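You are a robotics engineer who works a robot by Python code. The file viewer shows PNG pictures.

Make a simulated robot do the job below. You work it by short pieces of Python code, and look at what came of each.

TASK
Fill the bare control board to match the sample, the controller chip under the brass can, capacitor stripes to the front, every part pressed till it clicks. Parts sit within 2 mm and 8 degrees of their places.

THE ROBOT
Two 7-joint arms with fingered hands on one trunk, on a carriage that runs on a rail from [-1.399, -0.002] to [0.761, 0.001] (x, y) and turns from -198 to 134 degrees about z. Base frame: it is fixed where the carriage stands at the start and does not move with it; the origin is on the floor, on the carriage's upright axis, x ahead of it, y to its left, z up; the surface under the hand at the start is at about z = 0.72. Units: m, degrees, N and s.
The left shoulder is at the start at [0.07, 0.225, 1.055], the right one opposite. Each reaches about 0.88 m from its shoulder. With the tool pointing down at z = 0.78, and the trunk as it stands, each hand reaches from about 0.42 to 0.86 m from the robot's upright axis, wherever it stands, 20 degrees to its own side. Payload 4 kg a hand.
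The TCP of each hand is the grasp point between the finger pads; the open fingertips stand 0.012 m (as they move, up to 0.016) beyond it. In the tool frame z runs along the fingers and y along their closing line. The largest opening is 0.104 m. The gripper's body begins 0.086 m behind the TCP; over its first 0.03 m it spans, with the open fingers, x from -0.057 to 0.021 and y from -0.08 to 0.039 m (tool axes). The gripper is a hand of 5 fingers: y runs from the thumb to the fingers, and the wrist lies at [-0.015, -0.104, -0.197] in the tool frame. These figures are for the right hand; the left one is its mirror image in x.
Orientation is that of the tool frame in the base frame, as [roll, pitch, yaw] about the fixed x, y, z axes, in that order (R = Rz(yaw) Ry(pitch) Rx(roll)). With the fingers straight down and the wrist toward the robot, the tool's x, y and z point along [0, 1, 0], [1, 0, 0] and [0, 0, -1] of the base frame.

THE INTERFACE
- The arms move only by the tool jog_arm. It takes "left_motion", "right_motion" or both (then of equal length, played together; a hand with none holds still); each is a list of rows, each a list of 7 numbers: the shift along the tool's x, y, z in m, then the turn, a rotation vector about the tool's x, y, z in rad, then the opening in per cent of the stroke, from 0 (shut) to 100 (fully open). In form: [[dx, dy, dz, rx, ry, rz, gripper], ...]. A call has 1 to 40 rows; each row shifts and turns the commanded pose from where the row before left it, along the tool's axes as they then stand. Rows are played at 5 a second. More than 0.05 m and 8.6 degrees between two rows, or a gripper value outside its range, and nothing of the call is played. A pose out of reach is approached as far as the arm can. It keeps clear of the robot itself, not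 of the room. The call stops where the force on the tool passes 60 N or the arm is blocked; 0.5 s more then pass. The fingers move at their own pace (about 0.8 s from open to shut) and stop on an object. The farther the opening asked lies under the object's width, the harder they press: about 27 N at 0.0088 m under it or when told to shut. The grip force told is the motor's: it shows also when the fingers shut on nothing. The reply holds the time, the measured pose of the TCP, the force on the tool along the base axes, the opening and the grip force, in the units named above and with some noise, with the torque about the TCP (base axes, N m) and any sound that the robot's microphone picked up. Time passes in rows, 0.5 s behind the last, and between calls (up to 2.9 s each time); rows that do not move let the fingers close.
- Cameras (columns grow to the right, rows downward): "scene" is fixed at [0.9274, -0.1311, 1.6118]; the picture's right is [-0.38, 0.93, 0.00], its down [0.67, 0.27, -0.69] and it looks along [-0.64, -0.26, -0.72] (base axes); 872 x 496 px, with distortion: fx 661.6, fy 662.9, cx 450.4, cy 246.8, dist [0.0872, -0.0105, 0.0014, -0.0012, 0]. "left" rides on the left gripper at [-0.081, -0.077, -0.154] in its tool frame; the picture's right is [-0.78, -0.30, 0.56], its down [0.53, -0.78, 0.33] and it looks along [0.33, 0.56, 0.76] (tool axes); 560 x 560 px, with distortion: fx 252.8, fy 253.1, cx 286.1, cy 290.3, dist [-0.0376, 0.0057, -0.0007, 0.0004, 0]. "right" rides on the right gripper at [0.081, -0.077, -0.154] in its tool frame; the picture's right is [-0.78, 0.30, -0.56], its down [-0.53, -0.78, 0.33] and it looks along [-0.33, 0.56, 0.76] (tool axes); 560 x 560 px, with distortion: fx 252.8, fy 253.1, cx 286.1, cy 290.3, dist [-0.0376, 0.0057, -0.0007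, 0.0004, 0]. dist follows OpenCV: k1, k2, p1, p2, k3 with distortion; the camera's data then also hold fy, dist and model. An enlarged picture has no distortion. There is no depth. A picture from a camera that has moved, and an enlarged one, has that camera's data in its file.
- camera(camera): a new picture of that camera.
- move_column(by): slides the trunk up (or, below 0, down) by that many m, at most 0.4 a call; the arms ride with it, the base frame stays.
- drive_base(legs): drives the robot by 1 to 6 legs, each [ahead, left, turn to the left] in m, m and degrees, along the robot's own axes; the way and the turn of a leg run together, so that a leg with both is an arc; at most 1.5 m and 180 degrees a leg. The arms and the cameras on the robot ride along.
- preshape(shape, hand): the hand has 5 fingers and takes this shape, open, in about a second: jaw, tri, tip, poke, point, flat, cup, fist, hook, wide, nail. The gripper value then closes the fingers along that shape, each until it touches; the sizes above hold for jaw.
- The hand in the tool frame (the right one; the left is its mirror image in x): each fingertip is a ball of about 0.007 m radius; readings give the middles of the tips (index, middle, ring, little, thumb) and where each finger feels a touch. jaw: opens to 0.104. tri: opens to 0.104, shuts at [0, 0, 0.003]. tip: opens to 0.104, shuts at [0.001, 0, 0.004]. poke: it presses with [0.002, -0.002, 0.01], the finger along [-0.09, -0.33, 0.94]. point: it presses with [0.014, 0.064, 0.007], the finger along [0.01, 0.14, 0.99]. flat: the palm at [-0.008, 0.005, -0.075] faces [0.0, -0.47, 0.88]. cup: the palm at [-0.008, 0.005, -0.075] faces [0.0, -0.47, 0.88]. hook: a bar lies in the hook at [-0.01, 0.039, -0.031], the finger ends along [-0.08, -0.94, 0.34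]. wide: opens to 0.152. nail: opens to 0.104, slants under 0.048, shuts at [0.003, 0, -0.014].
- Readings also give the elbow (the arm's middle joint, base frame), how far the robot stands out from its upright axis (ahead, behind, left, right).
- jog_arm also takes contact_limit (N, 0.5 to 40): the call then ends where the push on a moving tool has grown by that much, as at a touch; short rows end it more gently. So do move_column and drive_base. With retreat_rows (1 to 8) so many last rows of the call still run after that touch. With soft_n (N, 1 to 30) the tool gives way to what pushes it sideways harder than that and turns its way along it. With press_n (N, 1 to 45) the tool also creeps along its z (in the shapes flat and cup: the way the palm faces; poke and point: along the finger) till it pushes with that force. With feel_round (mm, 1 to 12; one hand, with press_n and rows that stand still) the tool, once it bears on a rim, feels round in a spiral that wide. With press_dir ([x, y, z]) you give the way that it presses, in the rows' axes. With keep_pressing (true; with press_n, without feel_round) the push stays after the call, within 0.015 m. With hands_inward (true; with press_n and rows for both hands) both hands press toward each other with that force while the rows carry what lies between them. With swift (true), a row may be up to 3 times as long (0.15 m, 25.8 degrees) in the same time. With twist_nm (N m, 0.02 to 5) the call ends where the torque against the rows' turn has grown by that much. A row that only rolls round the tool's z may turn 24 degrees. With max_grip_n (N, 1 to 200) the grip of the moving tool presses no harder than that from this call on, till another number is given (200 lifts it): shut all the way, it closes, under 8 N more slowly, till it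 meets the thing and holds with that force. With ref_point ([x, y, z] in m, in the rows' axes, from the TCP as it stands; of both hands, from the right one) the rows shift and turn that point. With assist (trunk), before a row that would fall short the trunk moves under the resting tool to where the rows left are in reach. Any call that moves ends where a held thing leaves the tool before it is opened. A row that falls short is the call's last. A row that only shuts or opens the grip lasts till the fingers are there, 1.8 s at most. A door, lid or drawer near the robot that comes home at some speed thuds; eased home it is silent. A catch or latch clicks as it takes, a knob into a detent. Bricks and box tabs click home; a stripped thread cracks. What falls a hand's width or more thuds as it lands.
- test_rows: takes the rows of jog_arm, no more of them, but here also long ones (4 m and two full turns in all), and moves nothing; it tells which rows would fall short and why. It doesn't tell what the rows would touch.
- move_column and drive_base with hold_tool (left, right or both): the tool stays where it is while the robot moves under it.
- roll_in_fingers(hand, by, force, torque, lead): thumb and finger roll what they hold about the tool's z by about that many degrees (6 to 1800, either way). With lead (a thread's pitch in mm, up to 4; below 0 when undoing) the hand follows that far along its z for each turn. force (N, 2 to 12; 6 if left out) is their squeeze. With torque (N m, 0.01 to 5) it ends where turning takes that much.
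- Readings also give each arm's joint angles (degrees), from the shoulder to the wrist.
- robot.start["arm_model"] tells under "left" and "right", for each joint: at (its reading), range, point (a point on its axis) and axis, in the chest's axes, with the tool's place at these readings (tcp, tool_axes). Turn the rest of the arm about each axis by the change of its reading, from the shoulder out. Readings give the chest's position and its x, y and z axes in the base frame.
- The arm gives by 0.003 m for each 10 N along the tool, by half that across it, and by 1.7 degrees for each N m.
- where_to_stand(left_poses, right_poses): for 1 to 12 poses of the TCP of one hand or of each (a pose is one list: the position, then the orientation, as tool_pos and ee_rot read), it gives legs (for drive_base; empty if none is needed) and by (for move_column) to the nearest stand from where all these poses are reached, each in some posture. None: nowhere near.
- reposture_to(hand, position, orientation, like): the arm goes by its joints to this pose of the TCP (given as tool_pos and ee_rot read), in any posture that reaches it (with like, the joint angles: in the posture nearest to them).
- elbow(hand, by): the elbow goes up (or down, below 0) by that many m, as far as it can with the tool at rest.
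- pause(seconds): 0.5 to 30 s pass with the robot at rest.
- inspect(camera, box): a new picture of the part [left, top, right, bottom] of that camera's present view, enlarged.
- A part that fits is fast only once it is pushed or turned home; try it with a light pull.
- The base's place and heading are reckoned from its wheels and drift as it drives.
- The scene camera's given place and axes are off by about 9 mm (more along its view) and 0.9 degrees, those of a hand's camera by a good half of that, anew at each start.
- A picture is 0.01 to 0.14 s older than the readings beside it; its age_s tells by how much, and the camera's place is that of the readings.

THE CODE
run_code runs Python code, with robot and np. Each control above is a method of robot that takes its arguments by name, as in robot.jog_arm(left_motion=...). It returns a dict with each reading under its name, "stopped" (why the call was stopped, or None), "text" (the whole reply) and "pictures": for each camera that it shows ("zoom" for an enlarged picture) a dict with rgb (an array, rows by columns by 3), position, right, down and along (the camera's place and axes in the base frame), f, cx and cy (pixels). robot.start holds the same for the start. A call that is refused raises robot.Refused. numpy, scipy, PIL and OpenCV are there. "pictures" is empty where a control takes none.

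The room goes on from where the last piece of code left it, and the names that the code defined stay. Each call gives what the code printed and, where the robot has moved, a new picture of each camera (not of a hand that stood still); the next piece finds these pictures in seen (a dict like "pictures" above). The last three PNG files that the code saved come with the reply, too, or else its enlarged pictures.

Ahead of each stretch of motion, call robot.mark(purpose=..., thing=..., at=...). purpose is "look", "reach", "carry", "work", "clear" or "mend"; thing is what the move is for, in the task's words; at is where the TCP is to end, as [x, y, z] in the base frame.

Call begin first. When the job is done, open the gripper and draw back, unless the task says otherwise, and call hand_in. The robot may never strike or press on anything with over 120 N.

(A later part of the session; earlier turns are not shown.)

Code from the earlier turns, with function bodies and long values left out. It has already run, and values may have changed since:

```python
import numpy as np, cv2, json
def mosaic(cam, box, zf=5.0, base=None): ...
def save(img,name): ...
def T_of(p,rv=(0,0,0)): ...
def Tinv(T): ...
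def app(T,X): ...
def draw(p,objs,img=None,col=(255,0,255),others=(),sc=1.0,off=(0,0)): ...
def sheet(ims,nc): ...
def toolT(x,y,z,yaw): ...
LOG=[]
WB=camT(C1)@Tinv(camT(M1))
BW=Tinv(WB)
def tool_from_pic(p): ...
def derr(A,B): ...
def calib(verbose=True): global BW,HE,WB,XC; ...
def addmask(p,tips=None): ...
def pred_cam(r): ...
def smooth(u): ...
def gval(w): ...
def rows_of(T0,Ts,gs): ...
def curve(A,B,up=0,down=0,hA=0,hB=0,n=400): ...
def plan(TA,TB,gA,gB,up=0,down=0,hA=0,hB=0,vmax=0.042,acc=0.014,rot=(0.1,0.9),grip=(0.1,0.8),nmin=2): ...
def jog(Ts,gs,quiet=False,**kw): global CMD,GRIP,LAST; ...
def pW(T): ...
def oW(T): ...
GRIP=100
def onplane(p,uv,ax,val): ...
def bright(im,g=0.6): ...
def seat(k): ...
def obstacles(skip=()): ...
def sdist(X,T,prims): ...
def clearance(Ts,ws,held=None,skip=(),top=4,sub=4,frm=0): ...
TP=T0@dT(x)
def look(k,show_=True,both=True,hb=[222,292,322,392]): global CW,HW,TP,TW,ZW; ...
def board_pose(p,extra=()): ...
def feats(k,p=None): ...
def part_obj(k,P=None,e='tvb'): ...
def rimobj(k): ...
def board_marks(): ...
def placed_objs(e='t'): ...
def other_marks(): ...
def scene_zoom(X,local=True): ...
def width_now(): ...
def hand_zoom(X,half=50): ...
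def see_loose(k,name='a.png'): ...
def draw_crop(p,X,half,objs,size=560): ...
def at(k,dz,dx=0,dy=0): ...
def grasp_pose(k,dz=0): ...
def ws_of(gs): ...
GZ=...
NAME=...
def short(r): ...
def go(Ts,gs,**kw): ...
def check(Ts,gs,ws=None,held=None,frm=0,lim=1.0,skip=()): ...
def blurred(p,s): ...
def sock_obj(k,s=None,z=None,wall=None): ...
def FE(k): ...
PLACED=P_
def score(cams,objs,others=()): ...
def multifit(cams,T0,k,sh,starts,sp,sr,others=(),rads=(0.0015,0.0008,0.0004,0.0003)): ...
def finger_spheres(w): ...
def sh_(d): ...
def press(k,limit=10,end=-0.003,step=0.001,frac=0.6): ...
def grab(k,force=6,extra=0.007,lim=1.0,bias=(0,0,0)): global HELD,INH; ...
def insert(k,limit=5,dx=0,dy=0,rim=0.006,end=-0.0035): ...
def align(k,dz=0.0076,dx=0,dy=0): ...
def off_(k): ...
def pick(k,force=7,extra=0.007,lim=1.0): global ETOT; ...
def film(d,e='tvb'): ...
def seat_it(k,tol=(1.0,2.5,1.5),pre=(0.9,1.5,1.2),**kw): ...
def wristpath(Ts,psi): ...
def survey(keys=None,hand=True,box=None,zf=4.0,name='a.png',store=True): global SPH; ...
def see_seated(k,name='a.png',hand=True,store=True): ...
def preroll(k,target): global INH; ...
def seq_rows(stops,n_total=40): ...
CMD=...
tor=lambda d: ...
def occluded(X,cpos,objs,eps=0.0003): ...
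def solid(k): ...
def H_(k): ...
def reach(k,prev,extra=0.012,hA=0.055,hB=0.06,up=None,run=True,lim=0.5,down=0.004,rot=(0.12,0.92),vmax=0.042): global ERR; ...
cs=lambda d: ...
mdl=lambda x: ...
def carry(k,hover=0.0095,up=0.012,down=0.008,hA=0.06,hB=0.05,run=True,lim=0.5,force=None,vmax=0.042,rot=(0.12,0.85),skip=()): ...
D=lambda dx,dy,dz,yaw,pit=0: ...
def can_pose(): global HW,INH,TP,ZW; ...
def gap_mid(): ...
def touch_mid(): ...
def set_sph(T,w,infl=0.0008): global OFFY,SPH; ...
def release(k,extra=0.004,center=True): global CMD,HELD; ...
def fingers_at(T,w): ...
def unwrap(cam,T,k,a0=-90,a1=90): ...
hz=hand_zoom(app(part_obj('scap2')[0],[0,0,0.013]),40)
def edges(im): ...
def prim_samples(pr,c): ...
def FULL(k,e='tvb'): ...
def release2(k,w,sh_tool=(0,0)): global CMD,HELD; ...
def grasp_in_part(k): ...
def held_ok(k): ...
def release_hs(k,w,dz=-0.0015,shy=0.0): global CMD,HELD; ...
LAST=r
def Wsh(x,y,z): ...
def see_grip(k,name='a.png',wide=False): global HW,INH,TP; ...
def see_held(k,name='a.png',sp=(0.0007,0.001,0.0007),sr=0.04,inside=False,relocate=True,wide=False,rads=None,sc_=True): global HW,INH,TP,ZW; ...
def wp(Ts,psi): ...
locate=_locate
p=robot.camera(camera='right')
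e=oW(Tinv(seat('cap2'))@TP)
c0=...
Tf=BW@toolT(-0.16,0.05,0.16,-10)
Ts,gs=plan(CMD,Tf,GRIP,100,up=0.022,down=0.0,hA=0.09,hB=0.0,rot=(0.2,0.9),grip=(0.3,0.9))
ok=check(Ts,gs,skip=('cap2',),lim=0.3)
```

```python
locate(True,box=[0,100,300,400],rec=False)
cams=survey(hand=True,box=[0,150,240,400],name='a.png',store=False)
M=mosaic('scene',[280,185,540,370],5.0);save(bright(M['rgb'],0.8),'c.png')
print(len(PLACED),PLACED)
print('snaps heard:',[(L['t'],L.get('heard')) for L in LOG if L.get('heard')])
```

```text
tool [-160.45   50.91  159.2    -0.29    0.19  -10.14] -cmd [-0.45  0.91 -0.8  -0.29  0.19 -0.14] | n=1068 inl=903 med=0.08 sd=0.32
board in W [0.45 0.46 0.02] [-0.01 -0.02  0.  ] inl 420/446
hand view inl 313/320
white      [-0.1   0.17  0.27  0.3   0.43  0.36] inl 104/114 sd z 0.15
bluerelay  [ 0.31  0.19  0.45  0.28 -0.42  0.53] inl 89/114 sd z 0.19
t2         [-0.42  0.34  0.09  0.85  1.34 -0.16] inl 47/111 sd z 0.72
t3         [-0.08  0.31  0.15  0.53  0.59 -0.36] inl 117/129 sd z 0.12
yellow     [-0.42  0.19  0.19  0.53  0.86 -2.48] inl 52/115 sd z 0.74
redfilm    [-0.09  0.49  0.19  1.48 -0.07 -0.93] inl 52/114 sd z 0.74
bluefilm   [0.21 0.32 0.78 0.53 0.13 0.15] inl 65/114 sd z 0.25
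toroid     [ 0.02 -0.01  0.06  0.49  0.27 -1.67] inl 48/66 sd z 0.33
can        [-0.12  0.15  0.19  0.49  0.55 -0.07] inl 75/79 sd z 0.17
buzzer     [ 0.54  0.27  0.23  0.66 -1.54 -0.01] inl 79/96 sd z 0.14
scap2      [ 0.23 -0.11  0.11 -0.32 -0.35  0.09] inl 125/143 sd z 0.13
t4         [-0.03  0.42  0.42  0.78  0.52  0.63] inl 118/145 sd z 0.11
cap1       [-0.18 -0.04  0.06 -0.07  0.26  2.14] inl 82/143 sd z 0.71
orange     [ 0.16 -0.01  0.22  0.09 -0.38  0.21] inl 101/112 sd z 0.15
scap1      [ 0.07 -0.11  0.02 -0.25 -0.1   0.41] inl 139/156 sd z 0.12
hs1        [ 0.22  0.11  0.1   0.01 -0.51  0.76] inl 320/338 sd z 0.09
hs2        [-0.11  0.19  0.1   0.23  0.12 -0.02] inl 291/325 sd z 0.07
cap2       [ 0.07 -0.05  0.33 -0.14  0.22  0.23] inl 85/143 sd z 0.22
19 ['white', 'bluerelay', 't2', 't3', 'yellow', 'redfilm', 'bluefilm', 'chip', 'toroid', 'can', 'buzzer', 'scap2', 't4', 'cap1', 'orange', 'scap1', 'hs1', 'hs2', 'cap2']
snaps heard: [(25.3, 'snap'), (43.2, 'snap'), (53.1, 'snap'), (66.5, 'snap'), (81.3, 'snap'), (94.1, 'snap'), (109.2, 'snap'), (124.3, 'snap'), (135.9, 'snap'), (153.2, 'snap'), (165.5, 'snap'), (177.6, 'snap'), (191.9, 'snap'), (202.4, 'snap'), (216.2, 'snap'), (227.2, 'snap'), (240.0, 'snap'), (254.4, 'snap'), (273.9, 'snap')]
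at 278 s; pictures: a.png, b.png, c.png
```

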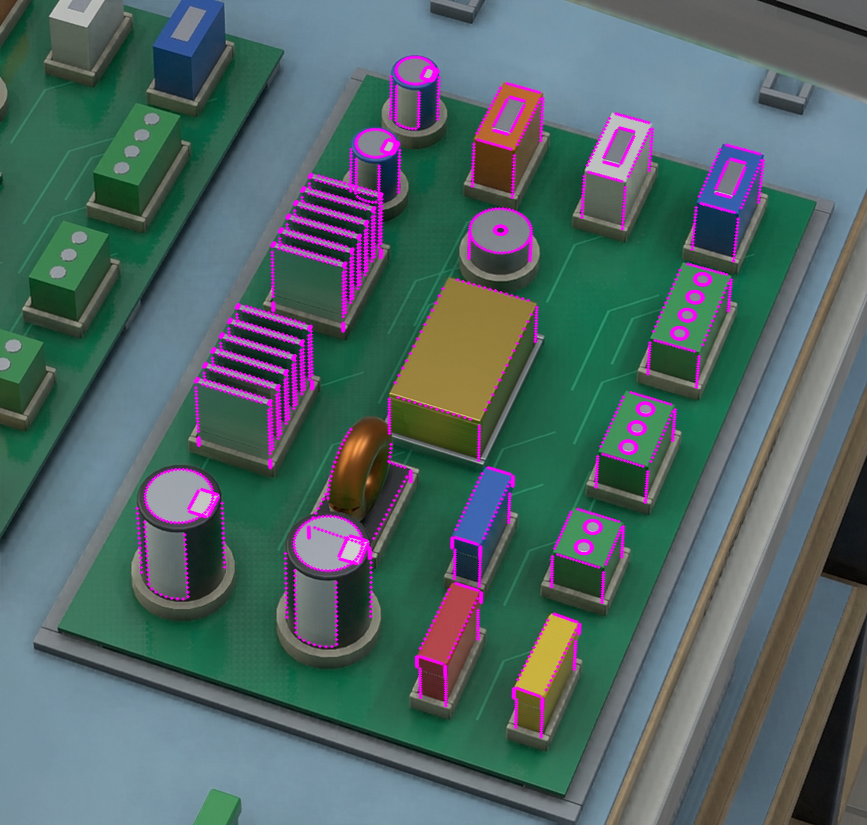

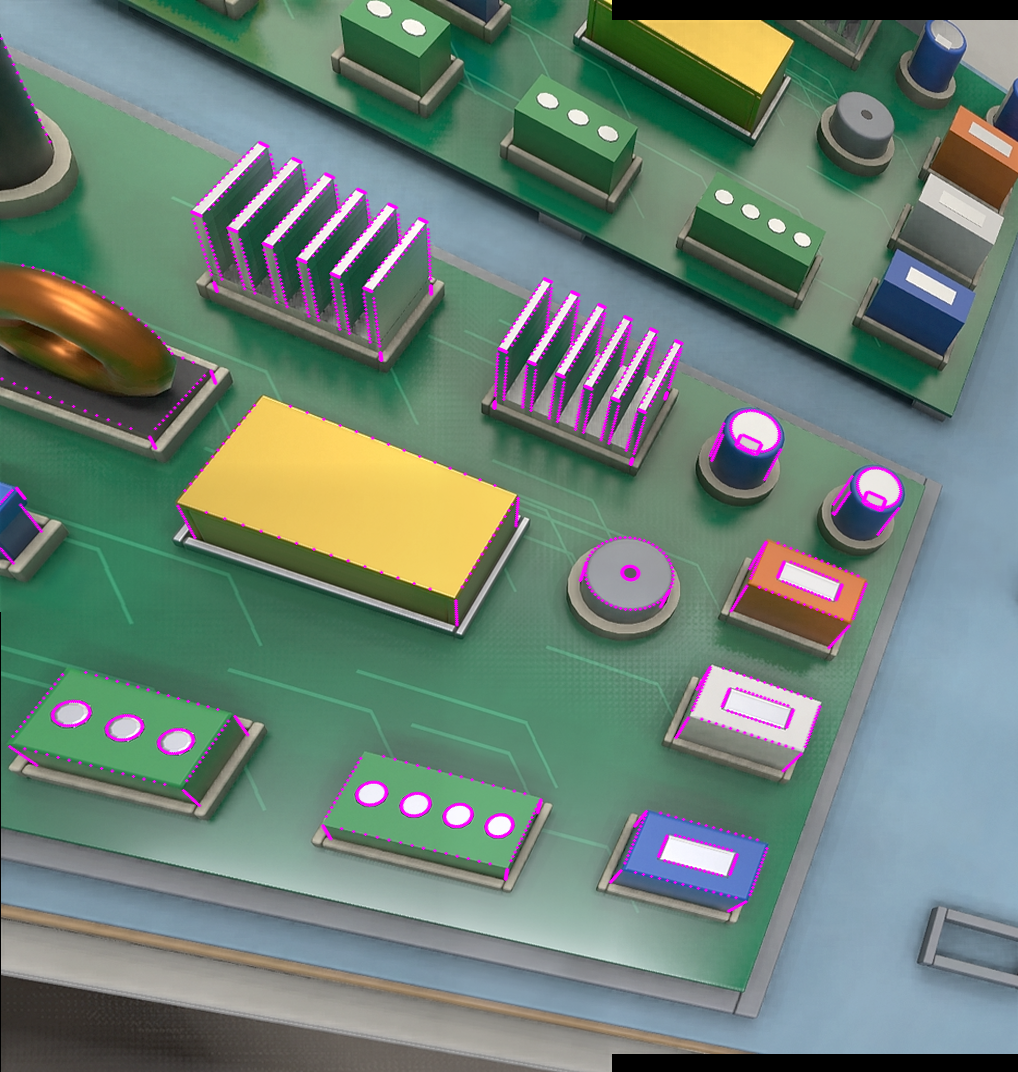

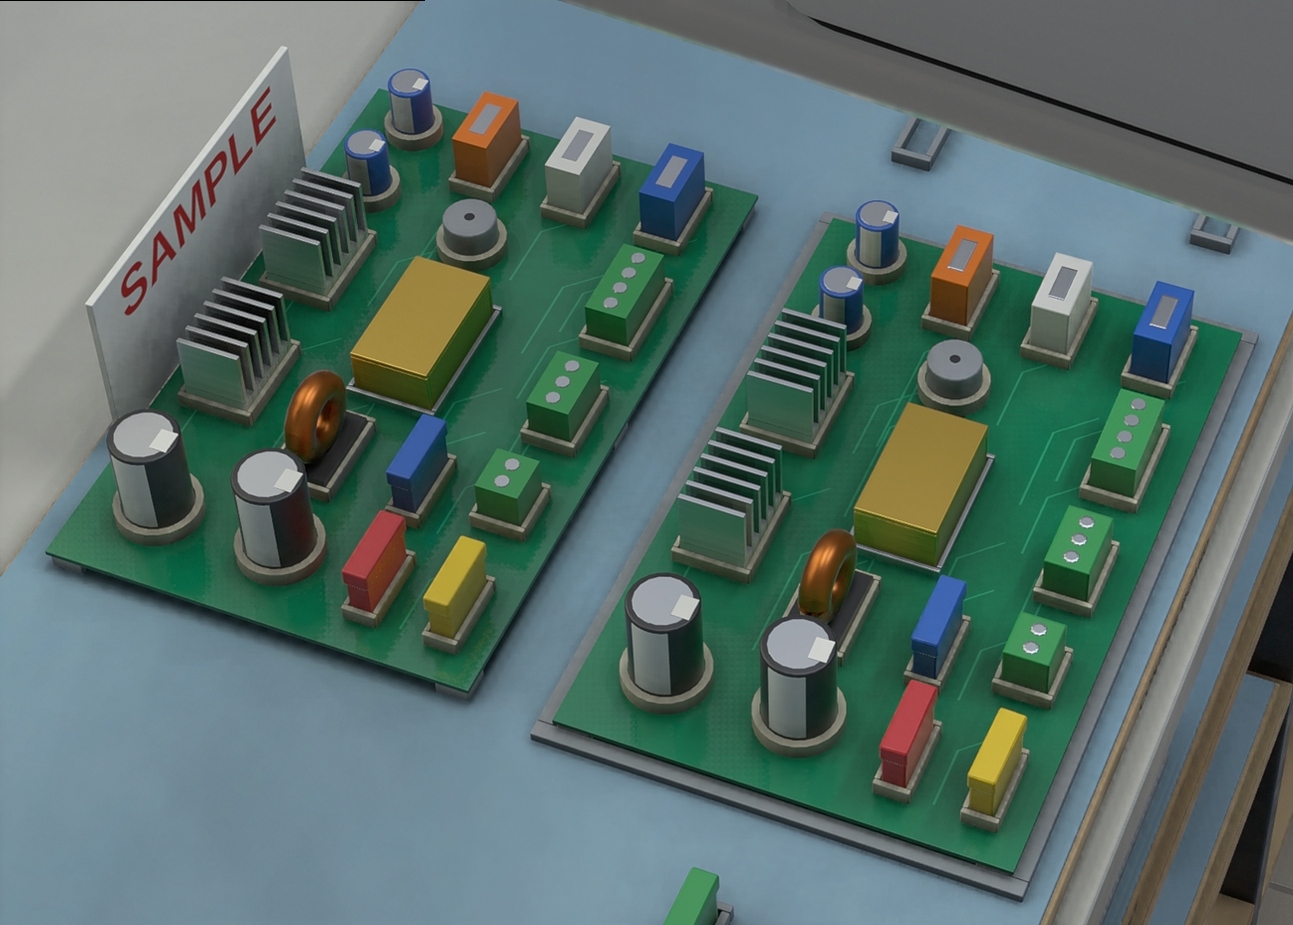

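```python
T0=part_obj('greenfilm')[0];zs=scene_zoom(T0[:3,3]+[0,0,0.012],local=False)
sc,T,info=multifit((zs,),T0,'greenfilm',FULL('greenfilm','tv'),[(0,0,0,0,0,0)],(0.002,0.002,0.0002),0.04,[]);print('greenfilm',oW(Tinv(T0)@T),info['inl'],info['nvis'])
i1=draw_crop(zs,app(T,[0,0,0.012]),0.03,[(T,FULL('greenfilm','tv'))])
T0=part_obj('redrelay')[0];hz=hand_zoom(app(T0,[0,0,0.013]),35)
sc,T,info=multifit((hz,),T0,'redrelay',FULL('redrelay'),[(0,0,0,0,0,0)],(0.002,0.002,0.0002),0.04,[]);print('redrelay',oW(Tinv(T0)@T),info['inl'],info['nvis'])
i2=draw(hz,[(T,FULL('redrelay'))],bright(hz['rgb']))
for k in('cap1','scap1'):
    T0=T_of((0,-0.1903,0))@seat(k);zs=scene_zoom(T0[:3,3]+[0,0,0.012],local=False)
    sc,T,info=multifit((zs,),T0,k,FULL(k,'tv'),[(0,0,0,0,0,0)],(0.001,0.001,0.0002),0.04,[]);print('sample',k,oW(Tinv(T0)@T),info['inl'],info['nvis'])
save(sheet([i1,i2],2),'a.png')
print(LAST['right_gripper_width'],LAST['left_gripper_width'],max(np.linalg.norm(L['right_ft_force']) for L in LOG))
```

```text
Traceback (most recent call last):
  File "code169", line 3, in <module>
    sc,T,info=multifit((zs,),T0,'greenfilm',FULL('greenfilm','tv'),[(0,0,0,0,0,0)],(0.002,0.002,0.0002),0.04,[]);print('greenfilm',oW(Tinv(T0)@T),info['inl'],info['nvis'])
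              ~~~~~~~~^^^^^^^^^^^^^^^^^^^^^^^^^^^^^^^^^^^^^^^^^^^^^^^^^^^^^^^^^^^^^^^^^^^^^^^^^^^^^^^^^^^^^^^^^^
KeyError: 'greenfilm'
at 278 s; pictures: 1060_zoom.png
```

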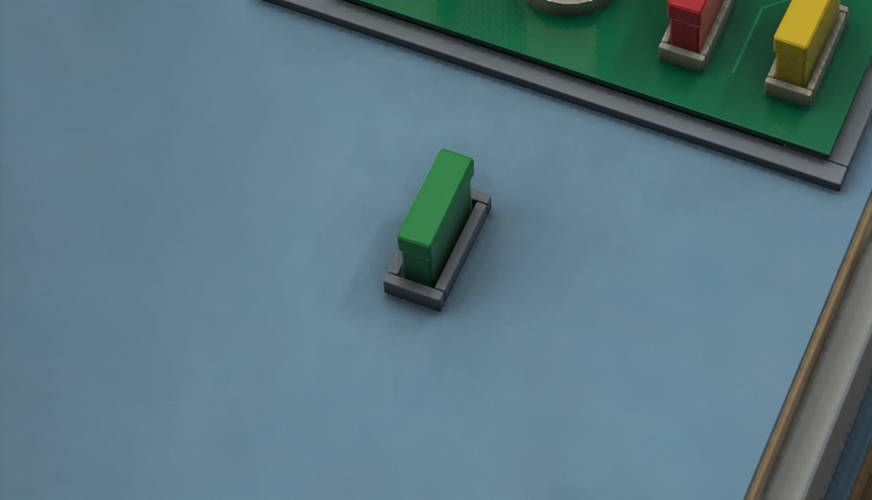

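```python
GZ['greenfilm']=20;GZ['redrelay']=19
T0=part_obj('greenfilm')[0];zs=scene_zoom(T0[:3,3]+[0,0,0.012],local=False)
sc,T,info=multifit((zs,),T0,'greenfilm',FULL('greenfilm','tv'),[(0,0,0,0,0,0)],(0.002,0.002,0.0002),0.04,[]);print('greenfilm',oW(Tinv(T0)@T),info['inl'],info['nvis'])
i1=draw_crop(zs,app(T,[0,0,0.012]),0.03,[(T,FULL('greenfilm','tv'))])
T0=part_obj('redrelay')[0];hz=hand_zoom(app(T0,[0,0,0.013]),35)
sc,T,info=multifit((hz,),T0,'redrelay',FULL('redrelay'),[(0,0,0,0,0,0)],(0.002,0.002,0.0002),0.04,[]);print('redrelay',oW(Tinv(T0)@T),info['inl'],info['nvis'])
i2=draw(hz,[(T,FULL('redrelay'))],bright(hz['rgb']))
for k in('cap1','scap1'):
    T0=T_of((0,-0.1903,0))@seat(k);zs=scene_zoom(T0[:3,3]+[0,0,0.012],local=False)
    sc,T,info=multifit((zs,),T0,k,FULL(k,'tv'),[(0,0,0,0,0,0)],(0.001,0.001,0.0002),0.04,[]);print('sample',k,oW(Tinv(T0)@T),info['inl'],info['nvis'])
save(sheet([i1,i2],2),'a.png')
print(LAST['right_gripper_width'],LAST['left_gripper_width'],max(np.linalg.norm(L['right_ft_force']) for L in LOG))
```

```text
greenfilm [-0.07  0.24  0.01  0.78 -0.68 -0.96] 58 60
redrelay [-0.96 -0.42 -0.02 -0.06 -0.57  0.38] 70 70
sample cap1 [-0.15 -0.04 -0.   -0.18  0.18 -0.24] 70 75
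sample scap1 [ 0.61  0.36 -0.    0.55 -1.12  0.45] 71 87
0.0987 0.1036 8.820997676000147
at 278 s; pictures: a.png
```

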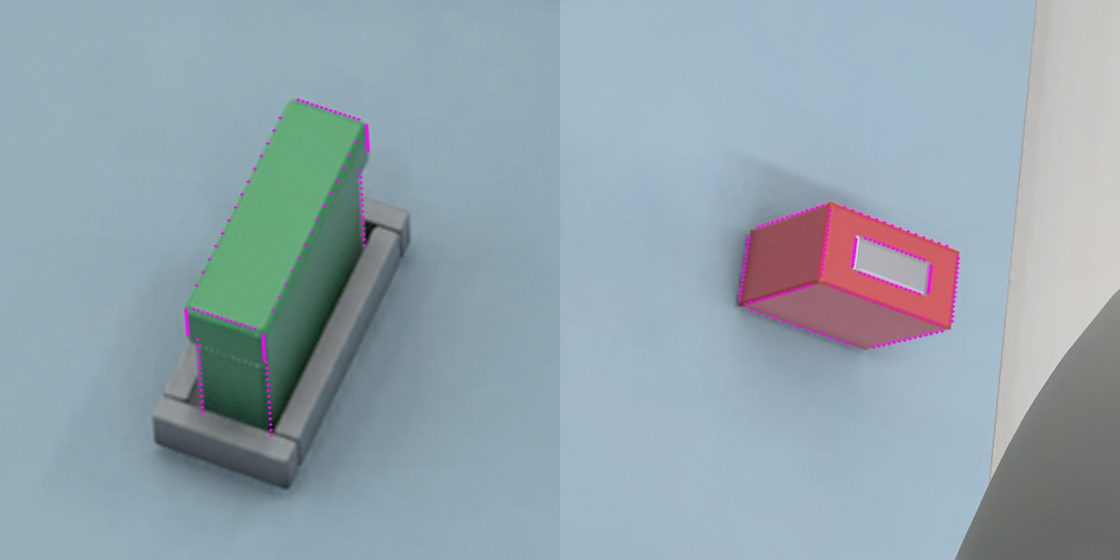

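Request:
hand_in()

```text
Handed in.
```

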